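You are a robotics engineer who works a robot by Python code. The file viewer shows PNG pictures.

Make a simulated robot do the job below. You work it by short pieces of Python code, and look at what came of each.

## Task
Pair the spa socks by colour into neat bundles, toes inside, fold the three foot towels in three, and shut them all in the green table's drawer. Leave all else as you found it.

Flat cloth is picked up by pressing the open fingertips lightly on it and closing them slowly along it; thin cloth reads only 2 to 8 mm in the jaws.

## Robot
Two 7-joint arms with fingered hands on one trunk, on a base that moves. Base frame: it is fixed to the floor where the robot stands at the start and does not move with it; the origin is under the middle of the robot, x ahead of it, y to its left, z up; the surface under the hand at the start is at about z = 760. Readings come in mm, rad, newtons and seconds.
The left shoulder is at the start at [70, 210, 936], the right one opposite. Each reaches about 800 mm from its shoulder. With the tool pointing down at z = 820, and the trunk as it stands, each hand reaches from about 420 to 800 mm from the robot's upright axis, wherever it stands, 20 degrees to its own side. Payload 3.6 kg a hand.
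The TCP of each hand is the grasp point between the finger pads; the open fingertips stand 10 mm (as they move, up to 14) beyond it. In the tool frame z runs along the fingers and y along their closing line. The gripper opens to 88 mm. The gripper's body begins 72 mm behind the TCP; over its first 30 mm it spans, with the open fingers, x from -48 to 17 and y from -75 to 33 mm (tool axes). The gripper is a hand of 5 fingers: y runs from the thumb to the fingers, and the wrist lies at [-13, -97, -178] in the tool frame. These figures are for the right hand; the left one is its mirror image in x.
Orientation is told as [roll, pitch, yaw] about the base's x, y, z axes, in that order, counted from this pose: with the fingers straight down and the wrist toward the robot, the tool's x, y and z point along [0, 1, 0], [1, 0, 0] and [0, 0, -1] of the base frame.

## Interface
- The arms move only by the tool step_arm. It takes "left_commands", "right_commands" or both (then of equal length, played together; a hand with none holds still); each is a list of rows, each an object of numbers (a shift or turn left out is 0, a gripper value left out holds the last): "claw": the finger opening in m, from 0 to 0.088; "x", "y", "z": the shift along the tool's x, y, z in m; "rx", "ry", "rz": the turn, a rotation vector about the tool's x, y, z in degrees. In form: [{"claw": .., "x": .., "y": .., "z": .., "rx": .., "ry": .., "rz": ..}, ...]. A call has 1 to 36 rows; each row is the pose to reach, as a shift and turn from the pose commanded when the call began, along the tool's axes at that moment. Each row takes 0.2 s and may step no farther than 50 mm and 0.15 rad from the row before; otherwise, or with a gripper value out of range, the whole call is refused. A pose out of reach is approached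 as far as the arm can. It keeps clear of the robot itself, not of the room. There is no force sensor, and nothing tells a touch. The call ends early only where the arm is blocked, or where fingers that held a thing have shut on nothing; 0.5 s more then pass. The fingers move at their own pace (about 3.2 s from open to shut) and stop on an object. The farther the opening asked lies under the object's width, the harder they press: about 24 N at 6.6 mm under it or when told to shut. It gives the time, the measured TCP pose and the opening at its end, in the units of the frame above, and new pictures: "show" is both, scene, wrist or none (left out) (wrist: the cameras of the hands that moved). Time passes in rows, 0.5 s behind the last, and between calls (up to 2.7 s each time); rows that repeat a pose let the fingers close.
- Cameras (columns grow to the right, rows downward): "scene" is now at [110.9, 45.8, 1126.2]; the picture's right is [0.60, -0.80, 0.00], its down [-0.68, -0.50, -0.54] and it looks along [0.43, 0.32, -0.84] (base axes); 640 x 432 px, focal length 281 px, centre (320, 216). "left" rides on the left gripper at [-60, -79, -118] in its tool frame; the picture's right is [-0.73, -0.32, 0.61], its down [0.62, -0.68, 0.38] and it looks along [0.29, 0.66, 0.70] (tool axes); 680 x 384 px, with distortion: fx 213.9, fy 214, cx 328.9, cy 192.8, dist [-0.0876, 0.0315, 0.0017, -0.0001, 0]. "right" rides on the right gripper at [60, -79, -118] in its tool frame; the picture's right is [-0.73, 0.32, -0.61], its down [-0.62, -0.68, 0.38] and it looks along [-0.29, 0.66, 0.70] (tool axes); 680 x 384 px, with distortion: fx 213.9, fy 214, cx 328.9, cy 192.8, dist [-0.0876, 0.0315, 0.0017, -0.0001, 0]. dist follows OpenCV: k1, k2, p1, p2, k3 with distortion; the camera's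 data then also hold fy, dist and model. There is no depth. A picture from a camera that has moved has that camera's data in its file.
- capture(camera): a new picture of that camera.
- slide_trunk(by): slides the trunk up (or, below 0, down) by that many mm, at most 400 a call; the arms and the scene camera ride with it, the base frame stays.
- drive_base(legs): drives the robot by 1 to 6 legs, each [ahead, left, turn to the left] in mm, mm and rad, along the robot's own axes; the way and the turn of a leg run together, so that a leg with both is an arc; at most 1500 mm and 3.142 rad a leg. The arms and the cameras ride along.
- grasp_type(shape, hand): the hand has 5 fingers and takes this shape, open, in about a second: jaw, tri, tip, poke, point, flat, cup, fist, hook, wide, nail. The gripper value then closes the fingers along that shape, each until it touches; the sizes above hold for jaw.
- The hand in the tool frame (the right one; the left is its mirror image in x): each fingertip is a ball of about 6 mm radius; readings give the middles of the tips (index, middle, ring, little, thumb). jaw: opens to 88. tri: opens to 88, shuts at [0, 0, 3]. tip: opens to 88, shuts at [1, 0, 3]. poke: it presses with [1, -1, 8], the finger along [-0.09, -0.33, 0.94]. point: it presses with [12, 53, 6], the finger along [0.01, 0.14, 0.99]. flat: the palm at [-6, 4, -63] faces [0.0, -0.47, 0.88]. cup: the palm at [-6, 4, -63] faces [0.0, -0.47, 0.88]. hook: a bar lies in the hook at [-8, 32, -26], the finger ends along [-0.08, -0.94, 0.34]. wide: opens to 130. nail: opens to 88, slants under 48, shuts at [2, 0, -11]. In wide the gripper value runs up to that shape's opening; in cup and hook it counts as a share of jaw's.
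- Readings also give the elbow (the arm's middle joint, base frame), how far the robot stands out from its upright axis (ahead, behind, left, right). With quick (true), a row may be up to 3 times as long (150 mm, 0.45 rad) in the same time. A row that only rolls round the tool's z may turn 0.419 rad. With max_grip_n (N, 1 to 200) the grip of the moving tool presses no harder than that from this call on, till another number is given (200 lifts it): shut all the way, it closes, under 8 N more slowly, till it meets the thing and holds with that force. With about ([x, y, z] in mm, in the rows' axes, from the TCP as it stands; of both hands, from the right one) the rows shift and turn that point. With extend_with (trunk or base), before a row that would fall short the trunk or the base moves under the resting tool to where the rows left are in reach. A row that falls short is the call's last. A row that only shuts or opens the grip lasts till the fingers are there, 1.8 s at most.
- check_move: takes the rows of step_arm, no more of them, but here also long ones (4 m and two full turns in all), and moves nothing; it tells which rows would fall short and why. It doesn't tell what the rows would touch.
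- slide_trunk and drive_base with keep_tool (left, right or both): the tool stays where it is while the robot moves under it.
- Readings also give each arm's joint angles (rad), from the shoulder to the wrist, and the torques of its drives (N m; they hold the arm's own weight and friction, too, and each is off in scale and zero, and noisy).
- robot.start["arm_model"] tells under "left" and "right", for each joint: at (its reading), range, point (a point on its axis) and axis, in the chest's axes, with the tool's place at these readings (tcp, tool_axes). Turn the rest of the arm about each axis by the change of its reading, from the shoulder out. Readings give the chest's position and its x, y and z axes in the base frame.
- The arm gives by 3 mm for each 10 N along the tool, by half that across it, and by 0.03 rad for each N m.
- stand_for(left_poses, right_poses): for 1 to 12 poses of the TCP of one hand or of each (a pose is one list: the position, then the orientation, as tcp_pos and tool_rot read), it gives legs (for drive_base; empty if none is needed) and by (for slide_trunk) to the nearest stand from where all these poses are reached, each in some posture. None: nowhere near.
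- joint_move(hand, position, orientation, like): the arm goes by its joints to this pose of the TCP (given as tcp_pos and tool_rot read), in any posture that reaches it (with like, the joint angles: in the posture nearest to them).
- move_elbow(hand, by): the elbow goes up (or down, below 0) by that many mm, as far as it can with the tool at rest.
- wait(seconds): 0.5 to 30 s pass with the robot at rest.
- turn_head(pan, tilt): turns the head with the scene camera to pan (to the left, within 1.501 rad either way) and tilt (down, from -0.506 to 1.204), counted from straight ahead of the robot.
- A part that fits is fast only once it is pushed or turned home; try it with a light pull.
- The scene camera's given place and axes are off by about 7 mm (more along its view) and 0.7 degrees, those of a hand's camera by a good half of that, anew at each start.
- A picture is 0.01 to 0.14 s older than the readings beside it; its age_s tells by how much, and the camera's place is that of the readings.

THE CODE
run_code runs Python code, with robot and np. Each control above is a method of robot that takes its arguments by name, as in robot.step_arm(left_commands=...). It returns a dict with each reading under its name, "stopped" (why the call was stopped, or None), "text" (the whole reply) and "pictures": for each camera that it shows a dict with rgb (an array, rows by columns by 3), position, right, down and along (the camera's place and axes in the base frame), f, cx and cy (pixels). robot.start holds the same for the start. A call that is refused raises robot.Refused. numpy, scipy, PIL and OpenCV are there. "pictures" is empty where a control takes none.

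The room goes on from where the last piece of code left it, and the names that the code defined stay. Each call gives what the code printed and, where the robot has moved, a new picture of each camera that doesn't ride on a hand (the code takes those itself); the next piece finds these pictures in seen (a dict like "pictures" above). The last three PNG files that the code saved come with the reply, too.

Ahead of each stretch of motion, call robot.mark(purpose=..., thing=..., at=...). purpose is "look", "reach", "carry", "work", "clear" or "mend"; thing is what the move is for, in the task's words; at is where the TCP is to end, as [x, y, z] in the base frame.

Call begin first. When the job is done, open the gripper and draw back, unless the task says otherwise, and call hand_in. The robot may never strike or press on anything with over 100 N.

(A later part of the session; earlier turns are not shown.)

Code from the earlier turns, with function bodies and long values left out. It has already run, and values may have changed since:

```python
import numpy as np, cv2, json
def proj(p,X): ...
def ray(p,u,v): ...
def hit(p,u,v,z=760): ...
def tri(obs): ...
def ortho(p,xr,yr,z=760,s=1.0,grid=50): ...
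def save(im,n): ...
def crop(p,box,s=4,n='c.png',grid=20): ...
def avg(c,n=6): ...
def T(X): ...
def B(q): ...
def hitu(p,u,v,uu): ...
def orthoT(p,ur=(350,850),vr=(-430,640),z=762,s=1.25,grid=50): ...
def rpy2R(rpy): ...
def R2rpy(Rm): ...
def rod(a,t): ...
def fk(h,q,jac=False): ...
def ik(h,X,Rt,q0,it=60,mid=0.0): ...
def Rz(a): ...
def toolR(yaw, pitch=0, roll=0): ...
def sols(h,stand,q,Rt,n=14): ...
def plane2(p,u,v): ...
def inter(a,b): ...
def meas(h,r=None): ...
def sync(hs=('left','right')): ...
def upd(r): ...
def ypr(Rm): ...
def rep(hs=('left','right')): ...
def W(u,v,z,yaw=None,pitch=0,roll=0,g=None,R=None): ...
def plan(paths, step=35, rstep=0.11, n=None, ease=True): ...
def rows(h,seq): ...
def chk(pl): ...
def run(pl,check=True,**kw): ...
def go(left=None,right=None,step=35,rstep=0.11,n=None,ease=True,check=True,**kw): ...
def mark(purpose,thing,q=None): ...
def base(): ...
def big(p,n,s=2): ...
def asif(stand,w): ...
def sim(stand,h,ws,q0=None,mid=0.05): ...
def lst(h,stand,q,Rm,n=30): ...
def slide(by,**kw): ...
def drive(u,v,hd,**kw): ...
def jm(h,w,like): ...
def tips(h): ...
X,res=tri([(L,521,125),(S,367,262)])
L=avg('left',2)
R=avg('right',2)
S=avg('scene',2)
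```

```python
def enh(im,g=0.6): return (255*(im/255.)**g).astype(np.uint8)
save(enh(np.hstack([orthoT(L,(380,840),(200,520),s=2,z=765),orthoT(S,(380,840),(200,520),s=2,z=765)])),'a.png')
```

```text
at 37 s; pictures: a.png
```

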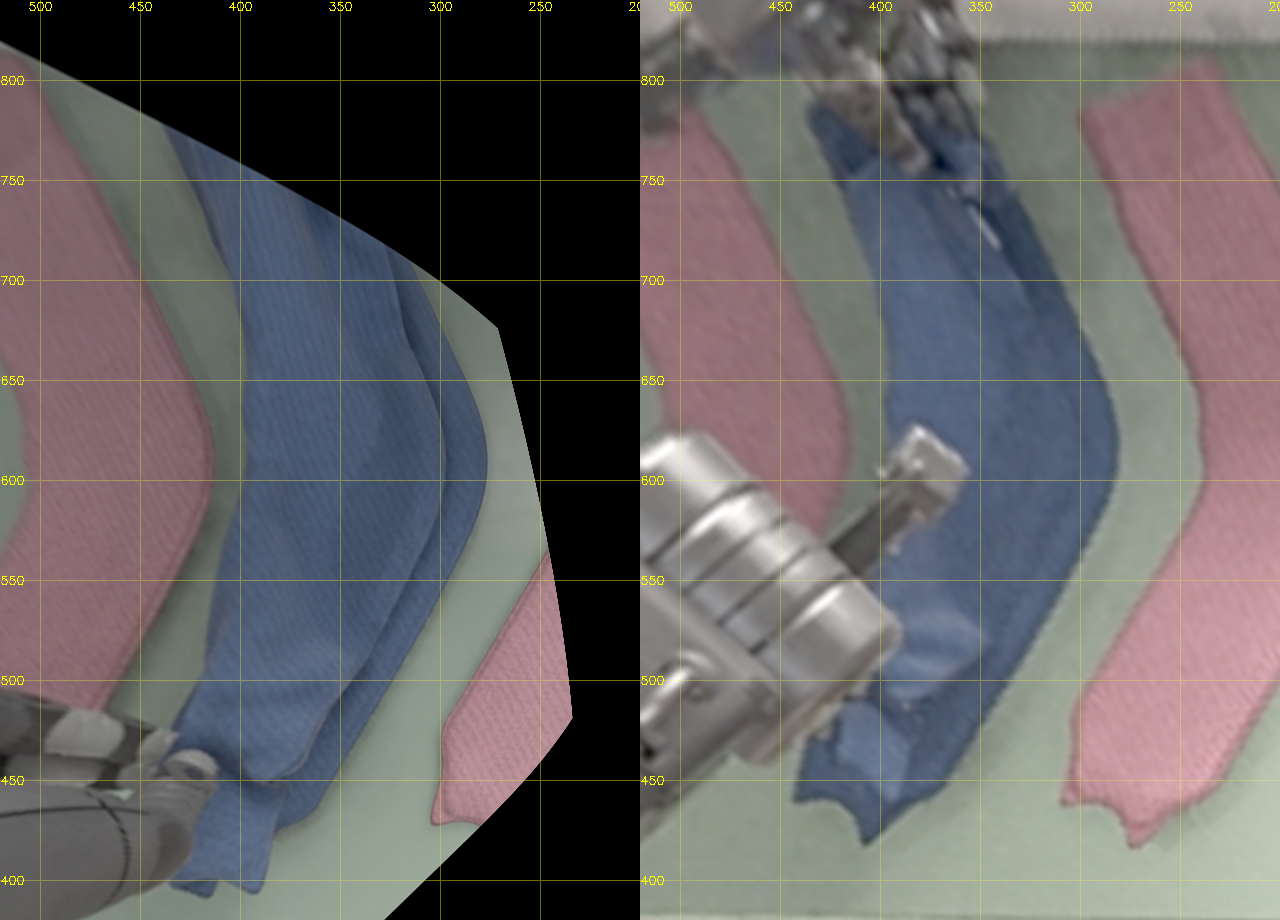

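```python
go(left=[W(466,371,797,60),W(466,380,782,60),W(466,391,775,60)],right=[W(708,342,797,24),W(708,351,782,24),W(709,362,775,24)],step=14)
rep()
L=avg('left',2);R=avg('right',2);S=avg('scene',2);big(L,'b.png');big(R,'c.png')
save(enh(np.hstack([orthoT(L,(380,840),(200,520),s=2,z=765),orthoT(S,(380,840),(200,520),s=2,z=765)])),'a.png')
```

```text
t 41.5 base [121.6, -64.7, 1134.6] 57.9
  left [465.9, 391.6, 775.4] [59.9, 0.2, 0.0] err [-0.1, 0.6, 0.4] grip 8.9 elbow [150.9, 364.1, 1092.0]
     q [1.477, 0.066, -2.049, 1.37, 0.824, -1.063, 1.735] tau [12.68, -0.24, 4.46, -0.9, -0.39, -0.07, 0.06]
  right [709.0, 362.5, 775.3] [24.0, -0.1, 0.0] err [-0.0, 0.5, 0.3] grip 5.5 elbow [593.3, 53.0, 1094.0]
     q [1.475, 0.499, -2.065, 1.086, -2.145, 0.915, -1.559] tau [11.96, 0.36, 3.58, -0.95, -0.41, -0.15, -0.01]
at 42 s; pictures: scene, b.png, c.png, a.png
```

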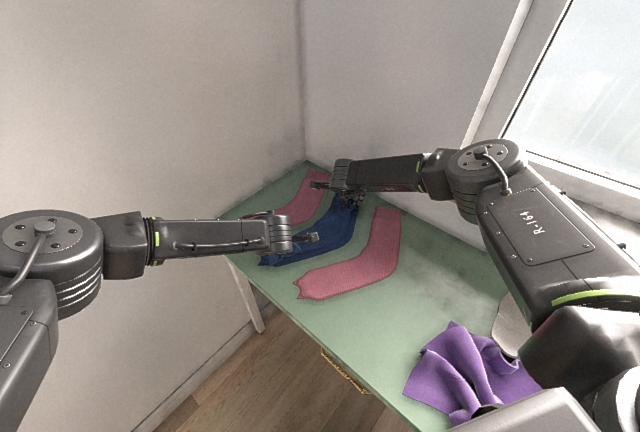

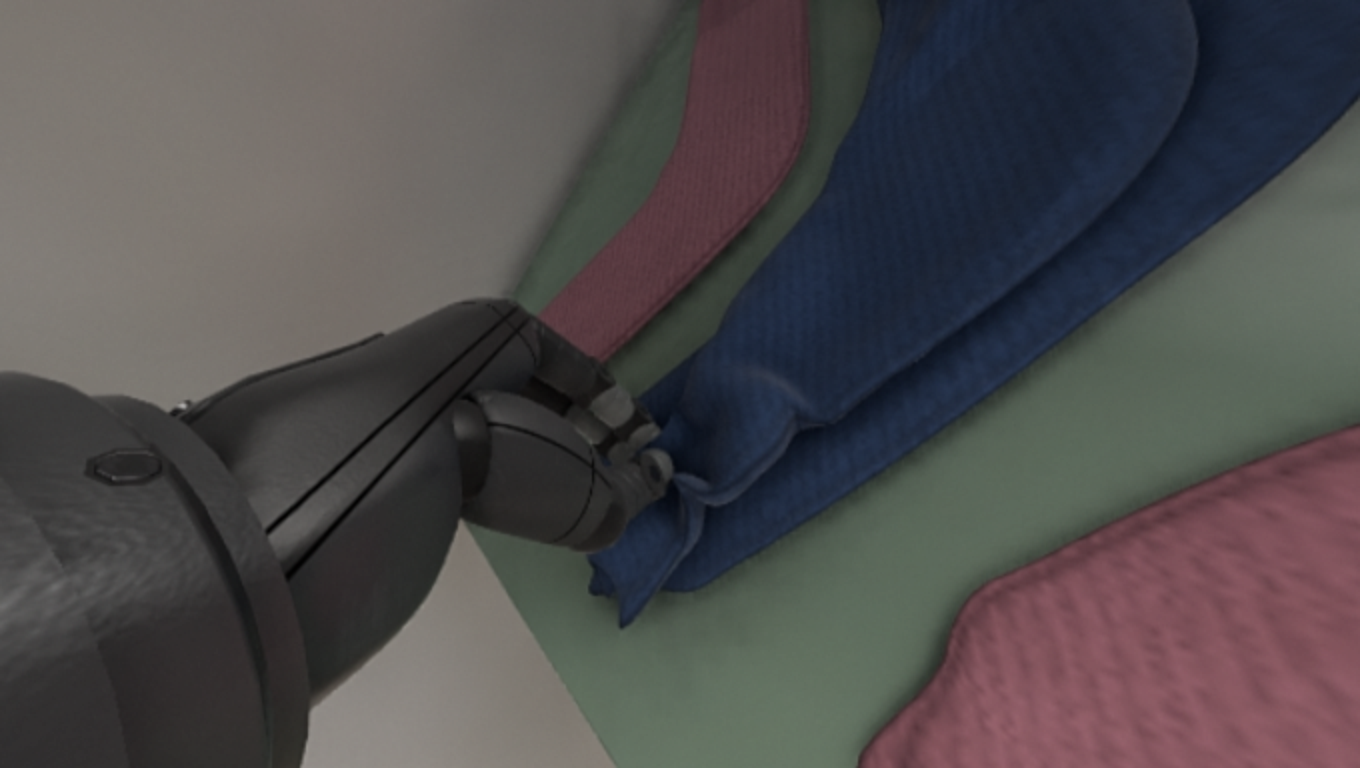

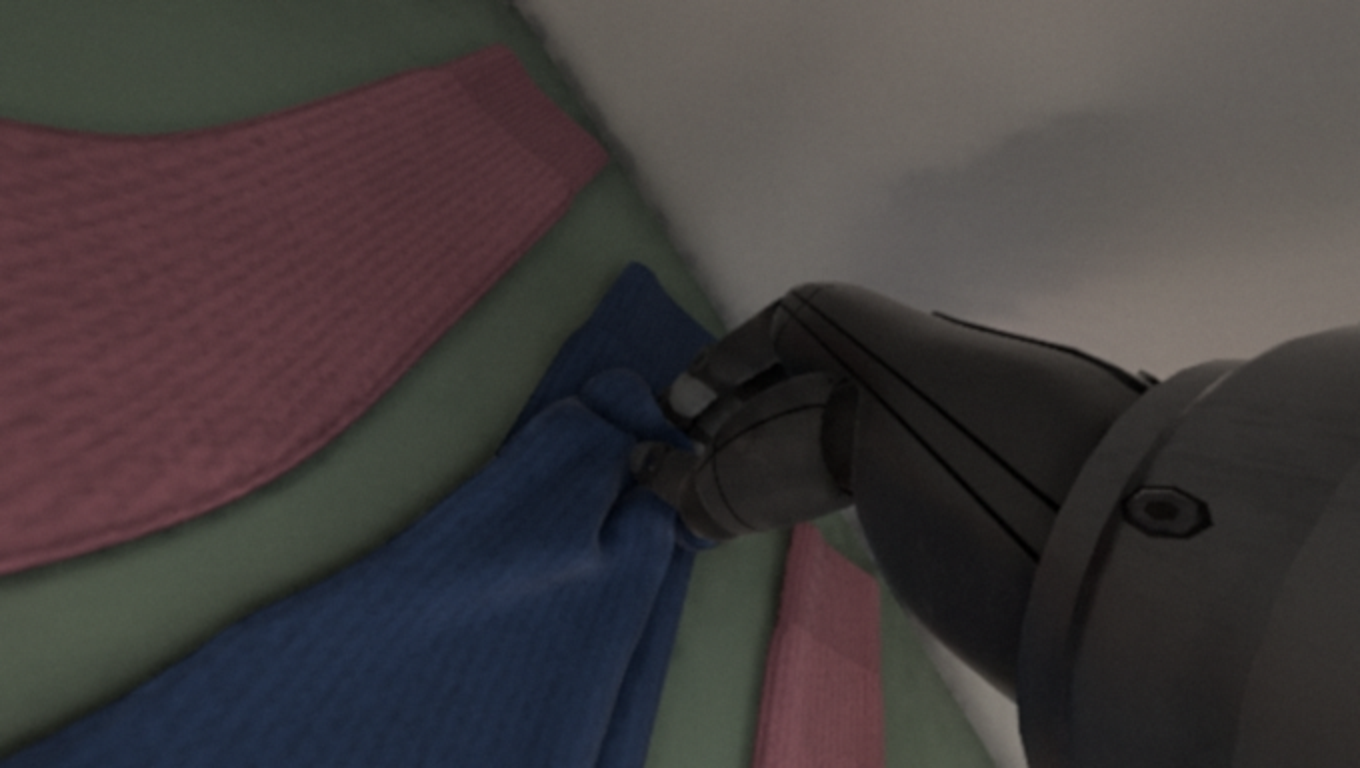

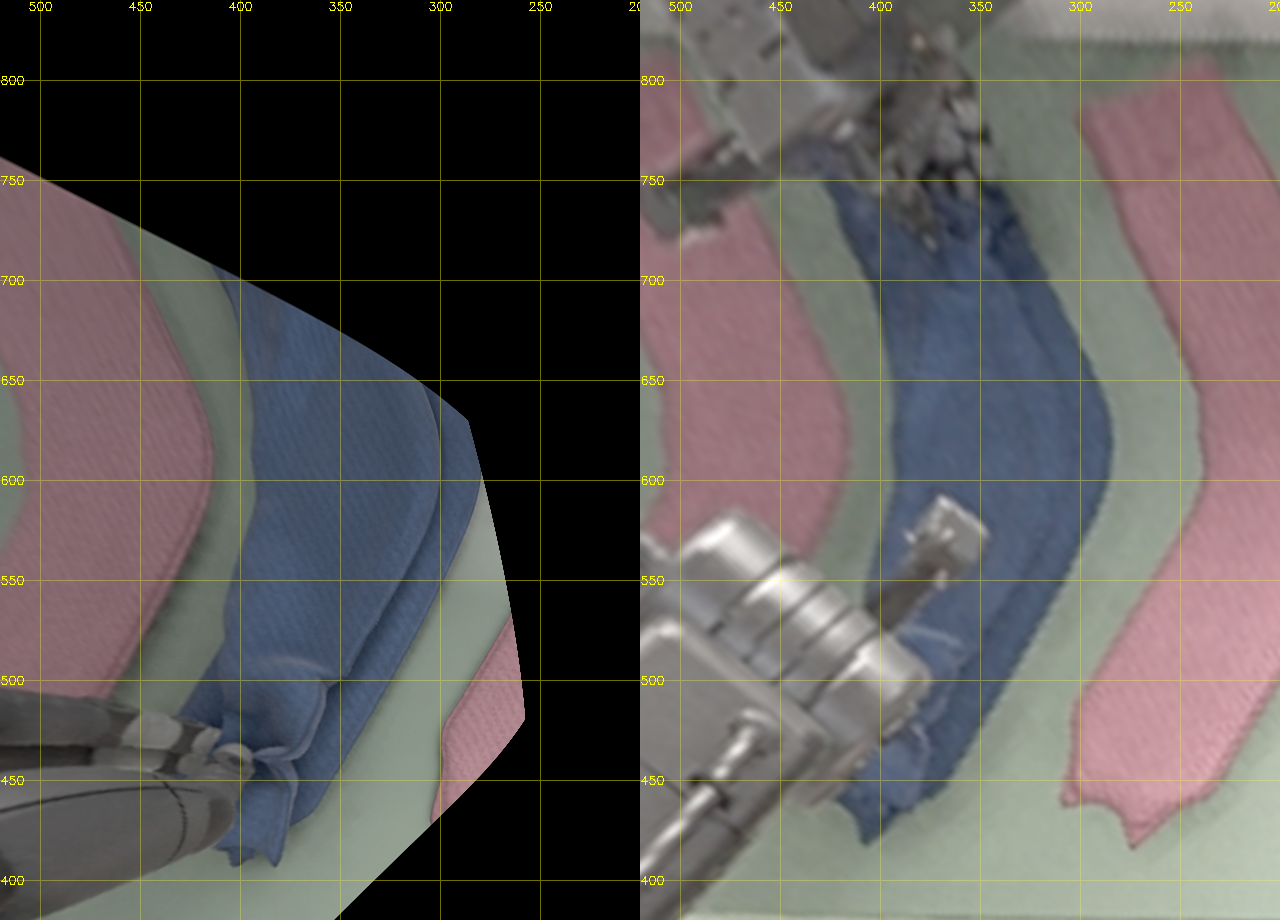

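```python
mark('mend','blue sock',(466,352,822))
go(left=[W(465,376,815,60),W(465,358,852,60),W(465,347,845,60),W(465,350,822,60)],right=[W(709,347,815,24),W(709,329,852,24),W(709,318,845,24),W(709,321,822,24)],step=18)
rep()
def look(ur=(380,840),vr=(200,520),z=765,cams=('left','scene'),s=2):
    global L,R,S
    L=avg('left',2);R=avg('right',2);S=avg('scene',2);d={'left':L,'right':R,'scene':S}
    save(enh(L['rgb'].repeat(1,0),0.75),'b.png');save(cv2.resize(enh(np.vstack([L['rgb'],R['rgb']]),0.7),None,fx=1.6,fy=1.6,interpolation=cv2.INTER_CUBIC),'b.png')
    save(enh(np.hstack([orthoT(d[c],ur,vr,s=s,z=z) for c in cams]),0.7),'a.png')
look()
```

```text
t 43.9 base [121.6, -64.7, 1135.3] 57.9
  left [465.1, 350.9, 822.0] [59.9, 0.2, 0.0] err [0.1, 0.9, 0.0] grip 8.9 elbow [154.8, 365.8, 1124.0]
     q [1.574, 0.061, -2.009, 1.548, 0.876, -1.197, 1.812] tau [12.53, 0.29, 4.83, -0.75, -0.44, 0.0, 0.08]
  right [708.9, 321.9, 821.4] [24.0, -0.1, 0.1] err [-0.1, 0.9, -0.6] grip 5.5 elbow [621.5, 6.7, 1132.0]
     q [1.616, 0.681, -2.093, 1.393, -2.182, 1.007, -1.499] tau [12.4, -0.17, 4.42, -0.94, -0.52, -0.01, 0.04]
at 44 s; pictures: scene, b.png, a.png
```

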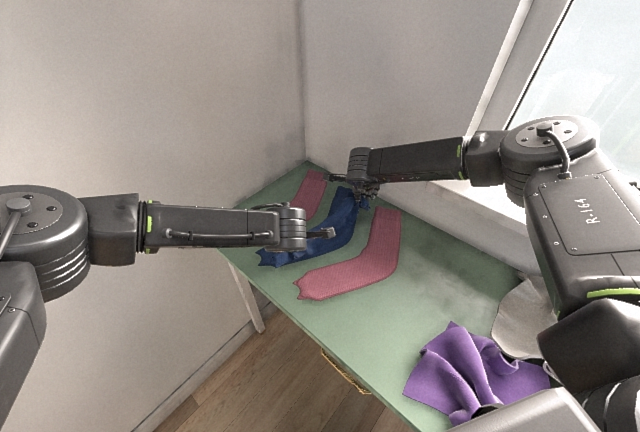

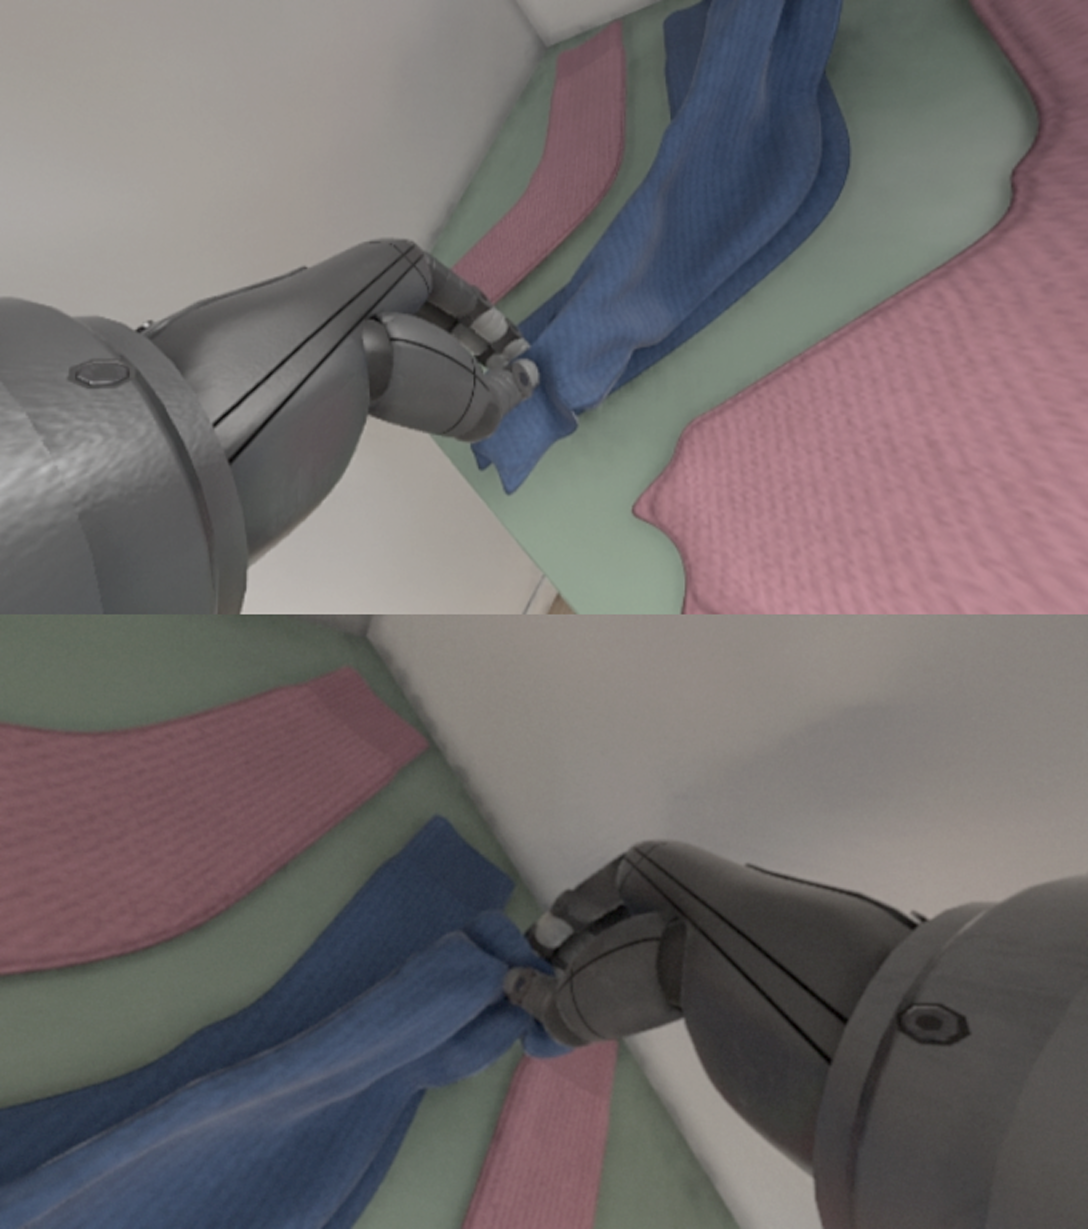

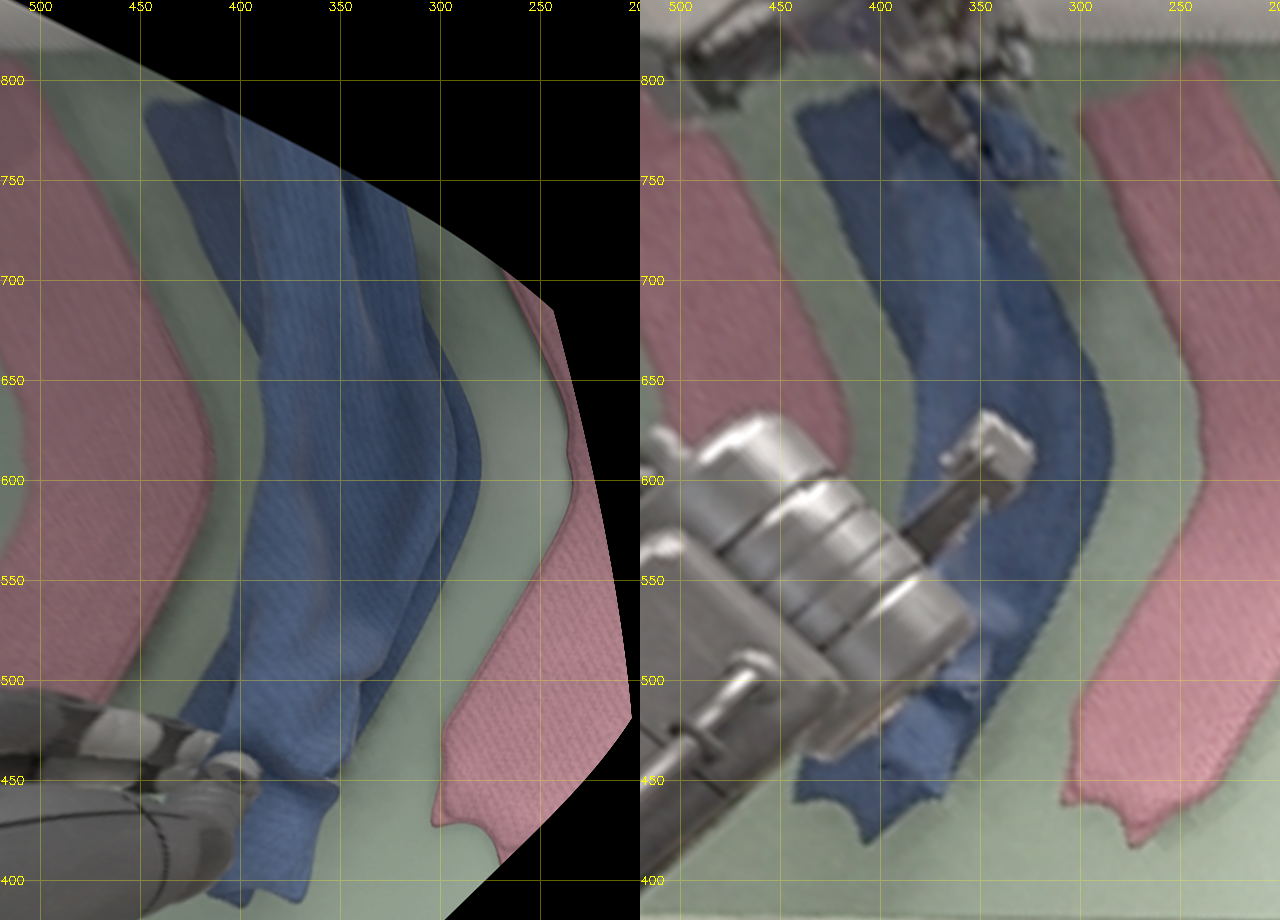

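```python
mark('carry','blue sock',(464,394,774))
go(left=[W(464,378,800,60),W(463,395,774,60)],right=[W(714,349,800,24),W(711,365,774,24)],step=16)
mark('clear','blue sock',(464,394,800))
go(left=[W(463,395,774,60,g=0.062)],right=[W(711+27*.914,365+27*.407,774,24,g=0.066)],n=12,ease=False)
go(left=[W(461,392,815,60)],right=[W(730,372,815,24)],step=20)
rep();look()
```

```text
t 51.5 base [121.6, -64.7, 1134.8] 57.9
  left [461.1, 392.5, 814.9] [59.9, 0.2, 0.0] err [0.1, 0.5, -0.1] grip 60.7 elbow [140.6, 373.4, 1119.0]
     q [1.559, 0.112, -2.016, 1.47, 0.878, -1.114, 1.719] tau [13.58, 0.31, 5.12, -1.14, -0.32, -0.01, -0.03]
  right [729.9, 372.0, 814.0] [24.0, -0.1, 0.1] err [-0.1, 0.0, -1.0] grip 65.1 elbow [595.0, 54.5, 1110.0]
     q [1.531, 0.504, -2.037, 1.031, -2.059, 0.93, -1.686] tau [13.16, 0.34, 3.76, -1.2, -0.54, -0.07, -0.02]
at 51 s; pictures: scene, b.png, a.png
```

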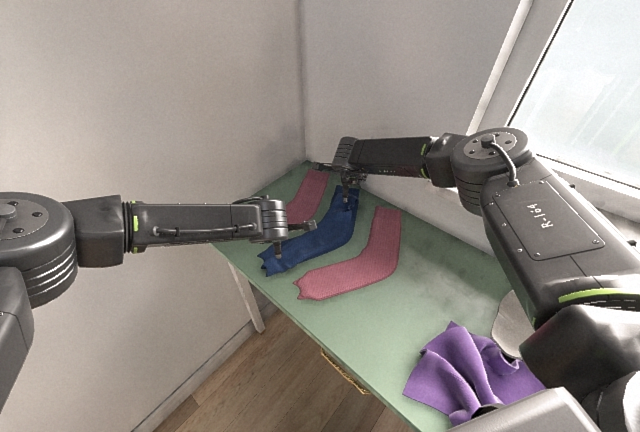

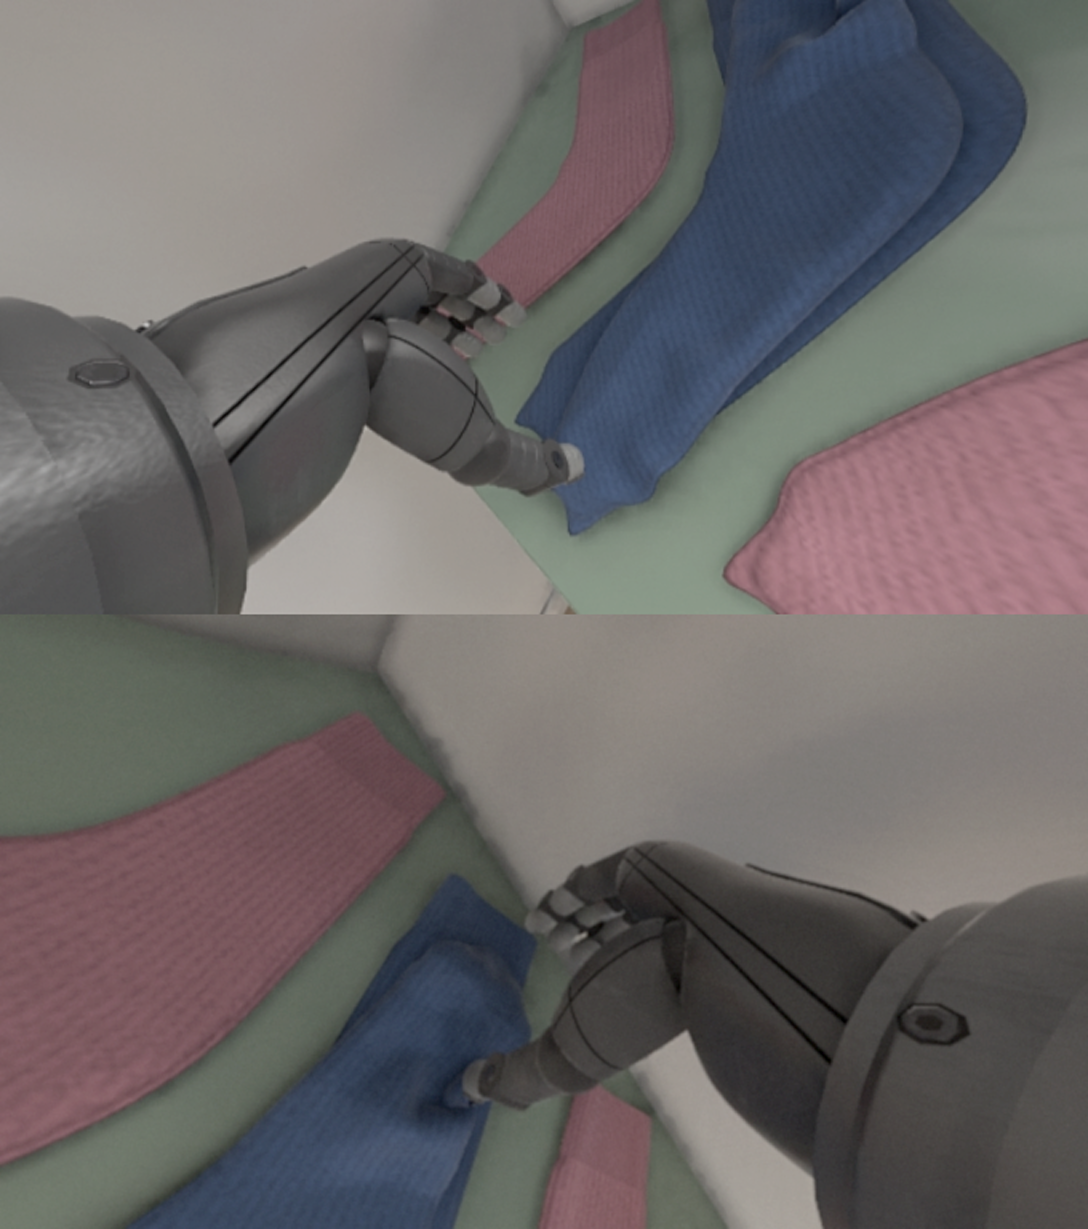

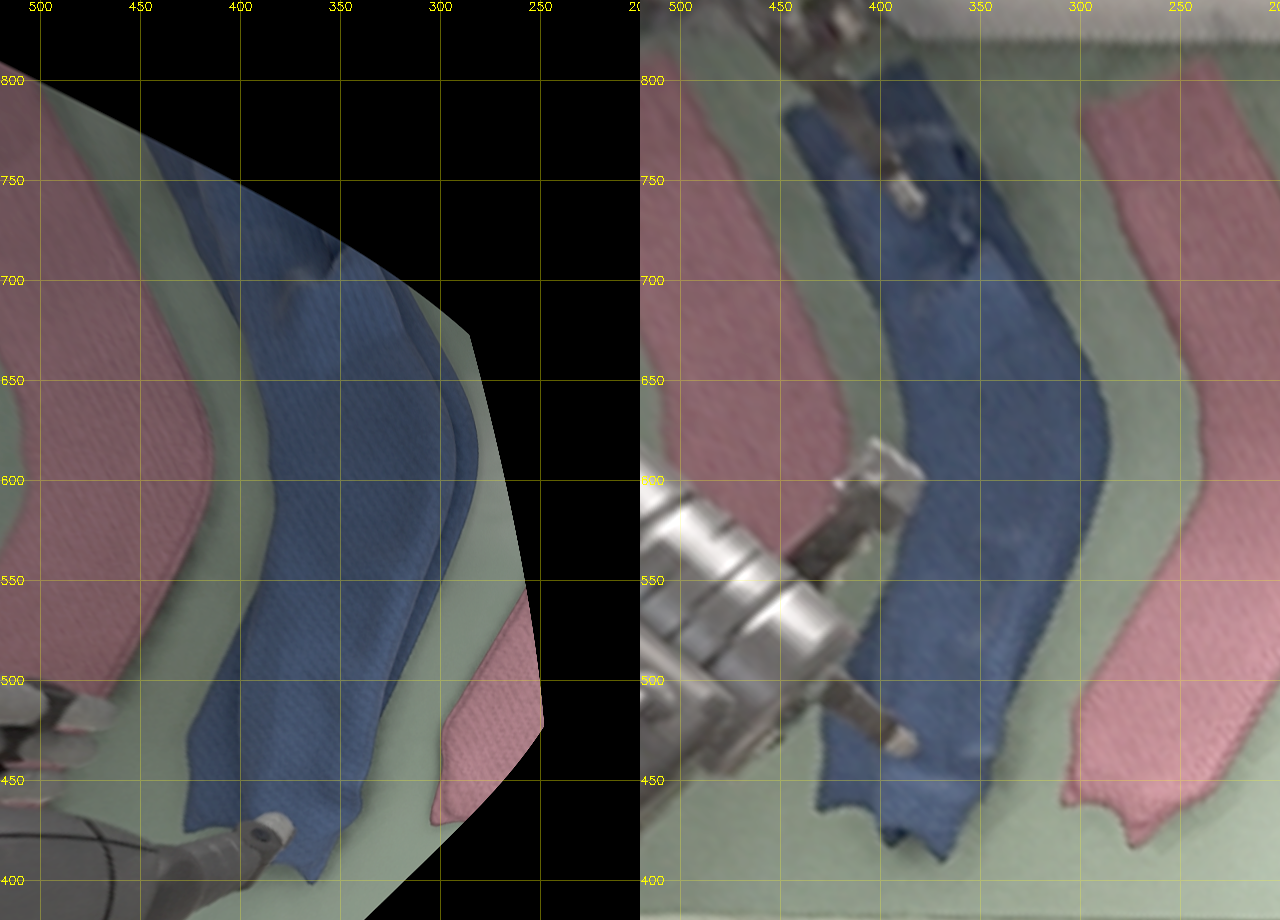

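```python
mark('reach','pink sock',(466,259,770))
go(left=[W(464,285,818,60,g=0.058),W(466,259,792,60,g=0.056),W(466,259,770,60,g=0.056)],right=[W(742,280,818,24,g=0.056),W(749,249,792,24,g=0.052),W(749,249,769.5,24,g=0.052)],step=22)
rep();print(tips('right'))
mark('work','pink sock',(466,259,770))
go(left=[W(466,259,769.5,60,g=0.0)],right=[W(749-22*.914,249-22*.407,769.5,24,g=0.0)],n=13,ease=False)
rep();look(vr=(100,420))
```

```text
t 54.0 base [121.6, -64.7, 1134.2] 57.9
  left [465.7, 259.1, 770.7] [59.9, 0.3, 0.0] err [-0.3, 0.1, 0.7] grip 55.9 elbow [175.7, 334.1, 1049.0]
     q [1.318, -0.049, -1.916, 1.567, 0.654, -1.417, 1.904] tau [10.03, -2.16, 4.03, 0.62, -0.06, -0.02, 0.04]
  right [749.1, 248.8, 771.1] [24.0, 0.1, 0.1] err [0.1, -0.2, 1.6] grip 52.2 elbow [638.8, -48.3, 1110.0]
     q [1.529, 0.864, -2.126, 1.45, -2.332, 0.878, -1.473] tau [8.56, 0.71, 2.81, -0.35, -0.04, 0.09, -0.03]
[[776.9 266.7 768. ]
 [781.9 254.1 767.8]
 [788.2 240.8 772. ]
 [794.7 230.2 780.5]
 [719.  234.4 767.7]]
t 57.2 base [121.6, -64.7, 1134.9] 57.9
  left [466.0, 259.0, 770.8] [59.9, 0.3, 0.0] err [0.0, 0.0, 1.3] grip 8.1 elbow [175.7, 334.1, 1049.0]
     q [1.318, -0.049, -1.918, 1.567, 0.654, -1.414, 1.904] tau [9.91, -1.58, 4.19, 0.5, -0.15, -0.16, -0.03]
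  right [729.4, 239.5, 771.3] [24.0, 0.1, 0.1] err [0.5, -0.5, 1.8] grip 6.3 elbow [640.3, -55.3, 1114.0]
     q [1.548, 0.888, -2.149, 1.553, -2.381, 0.925, -1.398] tau [9.04, 0.59, 3.39, 0.37, -0.17, 0.07, 0.03]
at 57 s; pictures: scene, b.png, a.png
```

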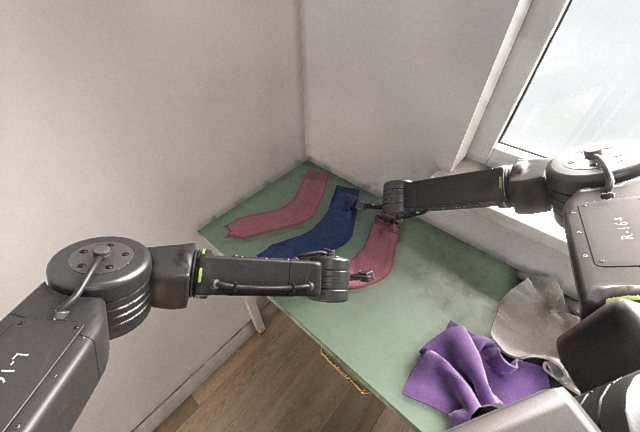

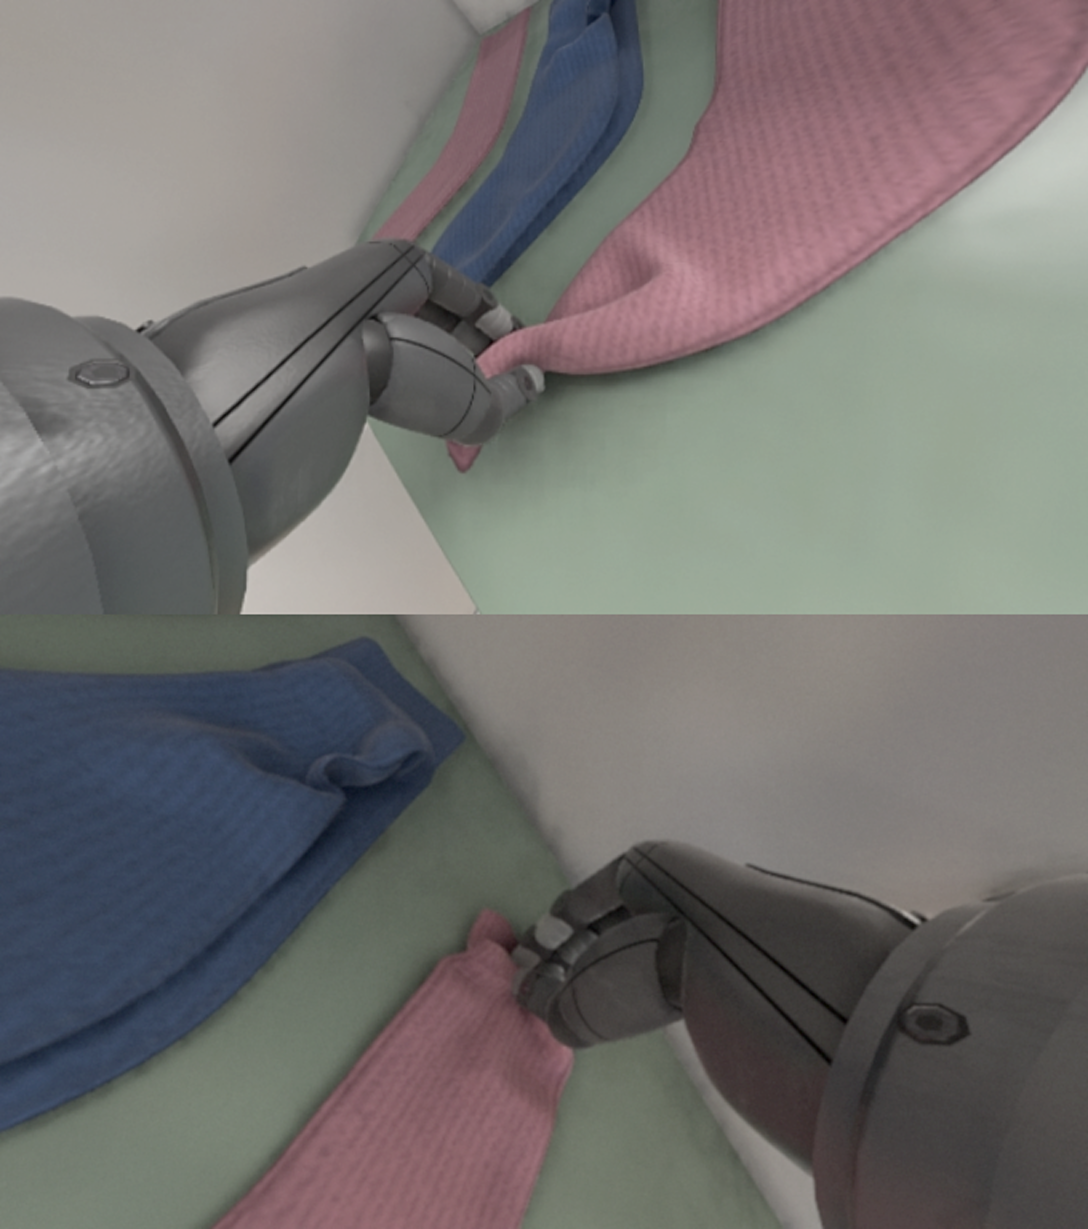

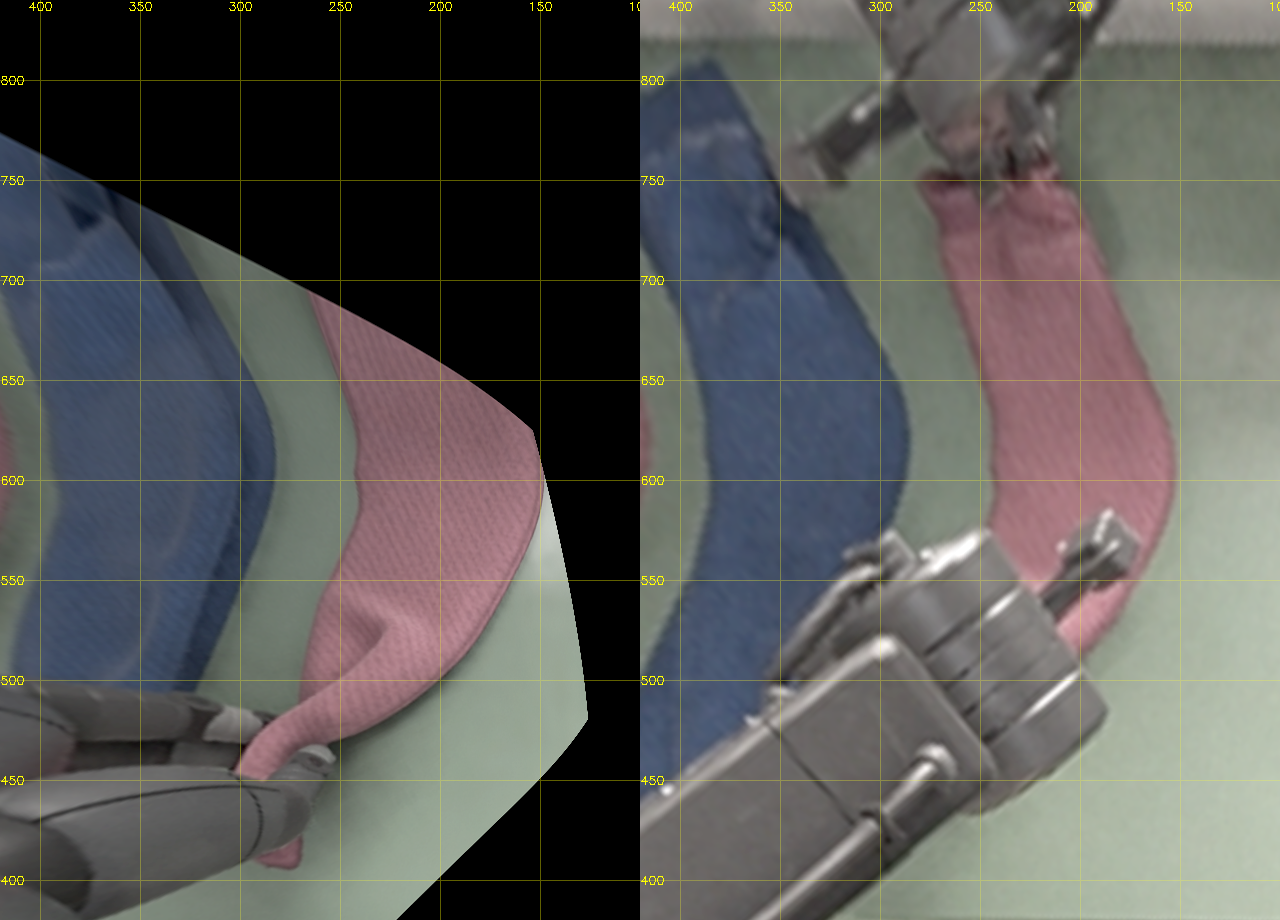

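```python
mark('carry','pink sock',(466,530,776))
go(left=[W(460,259,810,60),W(460,265,888,60)],right=[W(722,240,810,24),W(722,246,888,24)],step=25)
rep();look(vr=(100,420))
```

```text
t 60.0 base [121.6, -64.7, 1134.3] 57.9
  left [460.2, 265.7, 887.8] [59.9, 0.2, 0.0] err [0.2, 0.7, -0.2] grip 2.6 elbow [176.3, 346.7, 1171.0]
     q [1.723, -0.028, -1.922, 1.759, 1.014, -1.396, 1.963] tau [11.33, 1.02, 5.15, -0.98, -0.39, -0.18, 0.02]
  right [722.0, 246.6, 887.6] [24.0, -0.1, 0.0] err [0.0, 0.6, -0.4] grip 1.5 elbow [643.8, -82.4, 1165.0]
     q [1.806, 0.974, -2.101, 1.721, -2.182, 1.122, -1.576] tau [9.81, -2.41, 5.35, -0.65, -0.65, -0.04, 0.01]
at 60 s; pictures: scene, b.png, a.png
```

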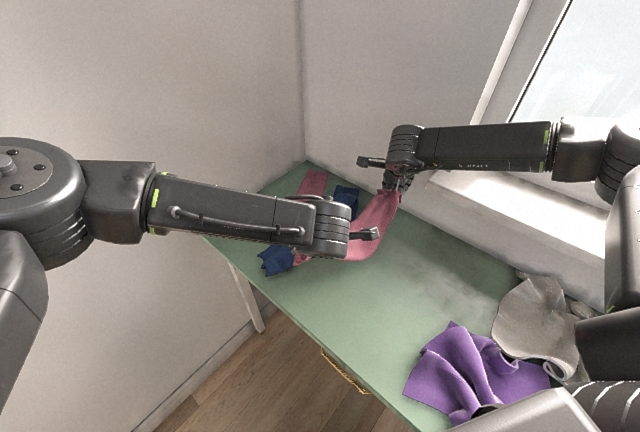

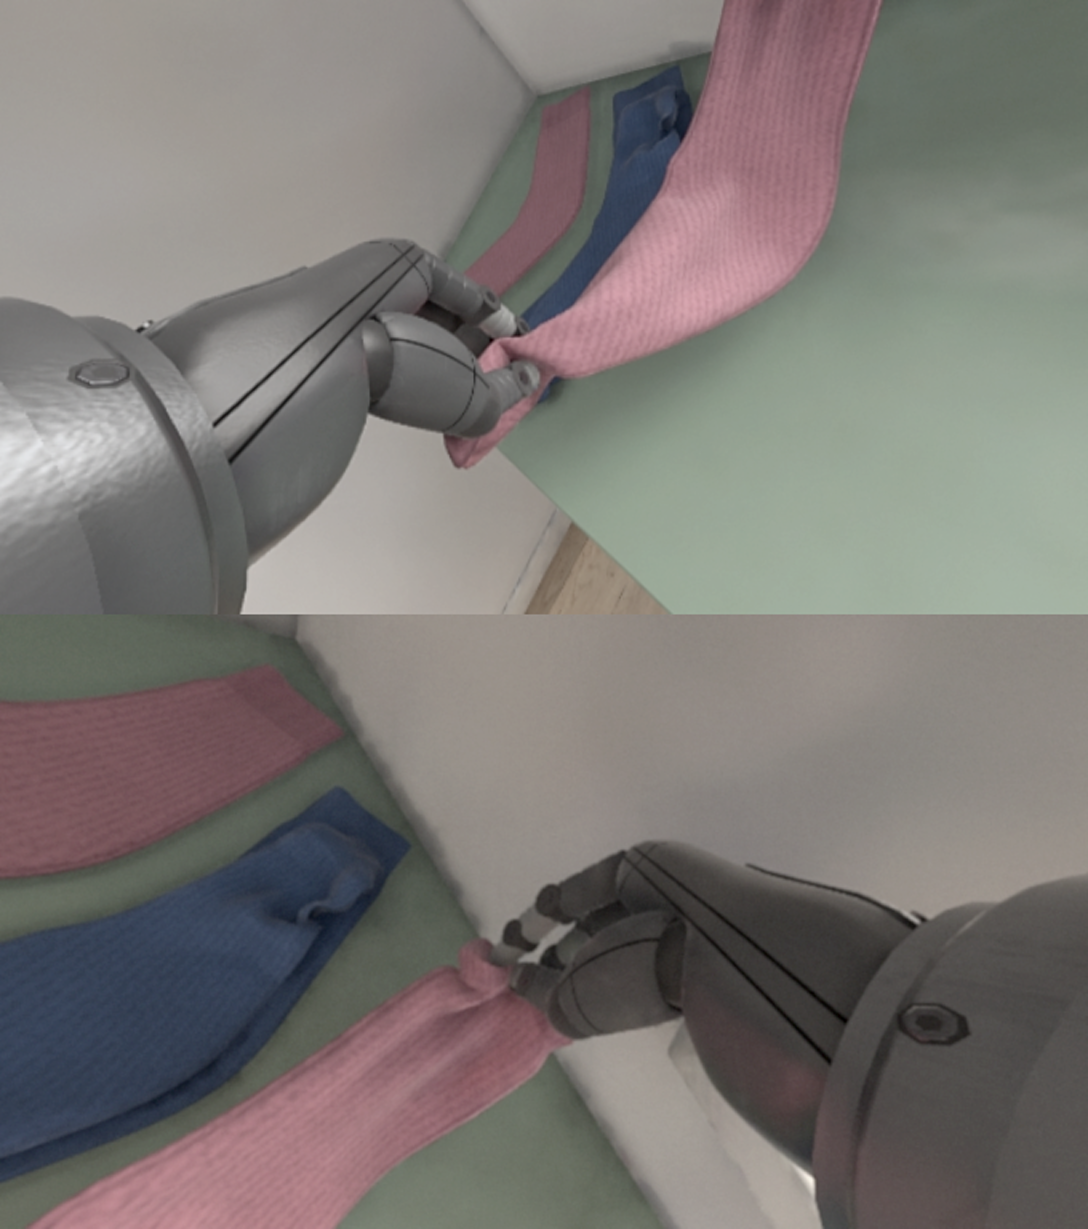

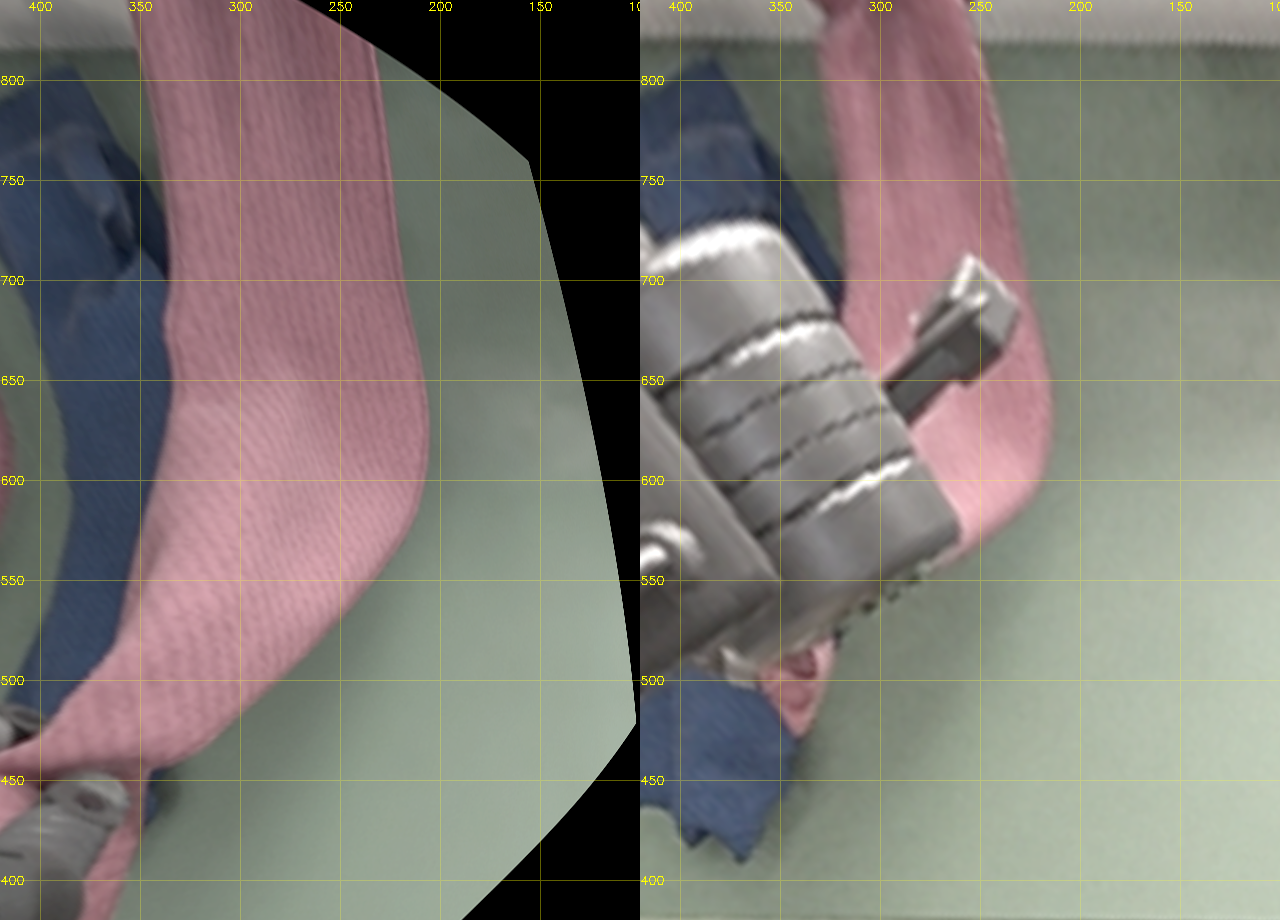

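```python
drive(124,78,57.9)
go(left=[W(464,468,885,60),W(465,478,845,60)],right=[W(727,449,885,24),W(728,459,845,24)],step=25)
rep();look(vr=(300,620))
```

```text
t 64.3 base [127.1, 87.6, 1134.4] 57.6
  left [465.0, 478.7, 844.9] [59.9, -0.0, 0.0] err [-0.0, 0.7, -0.1] grip 2.6 elbow [166.5, 503.9, 1161.0]
     q [1.703, 0.024, -2.073, 1.627, 0.981, -1.18, 1.895] tau [12.14, 0.12, 4.65, -1.48, -0.45, -0.06, 0.05]
  right [727.7, 459.3, 844.3] [24.0, -0.1, 0.0] err [-0.3, 0.3, -0.7] grip 1.5 elbow [630.7, 138.3, 1142.0]
     q [1.656, 0.731, -2.073, 1.41, -2.15, 1.023, -1.569] tau [11.63, 0.17, 4.69, -0.56, -0.74, -0.08, 0.05]
at 64 s; pictures: scene, b.png, a.png
```

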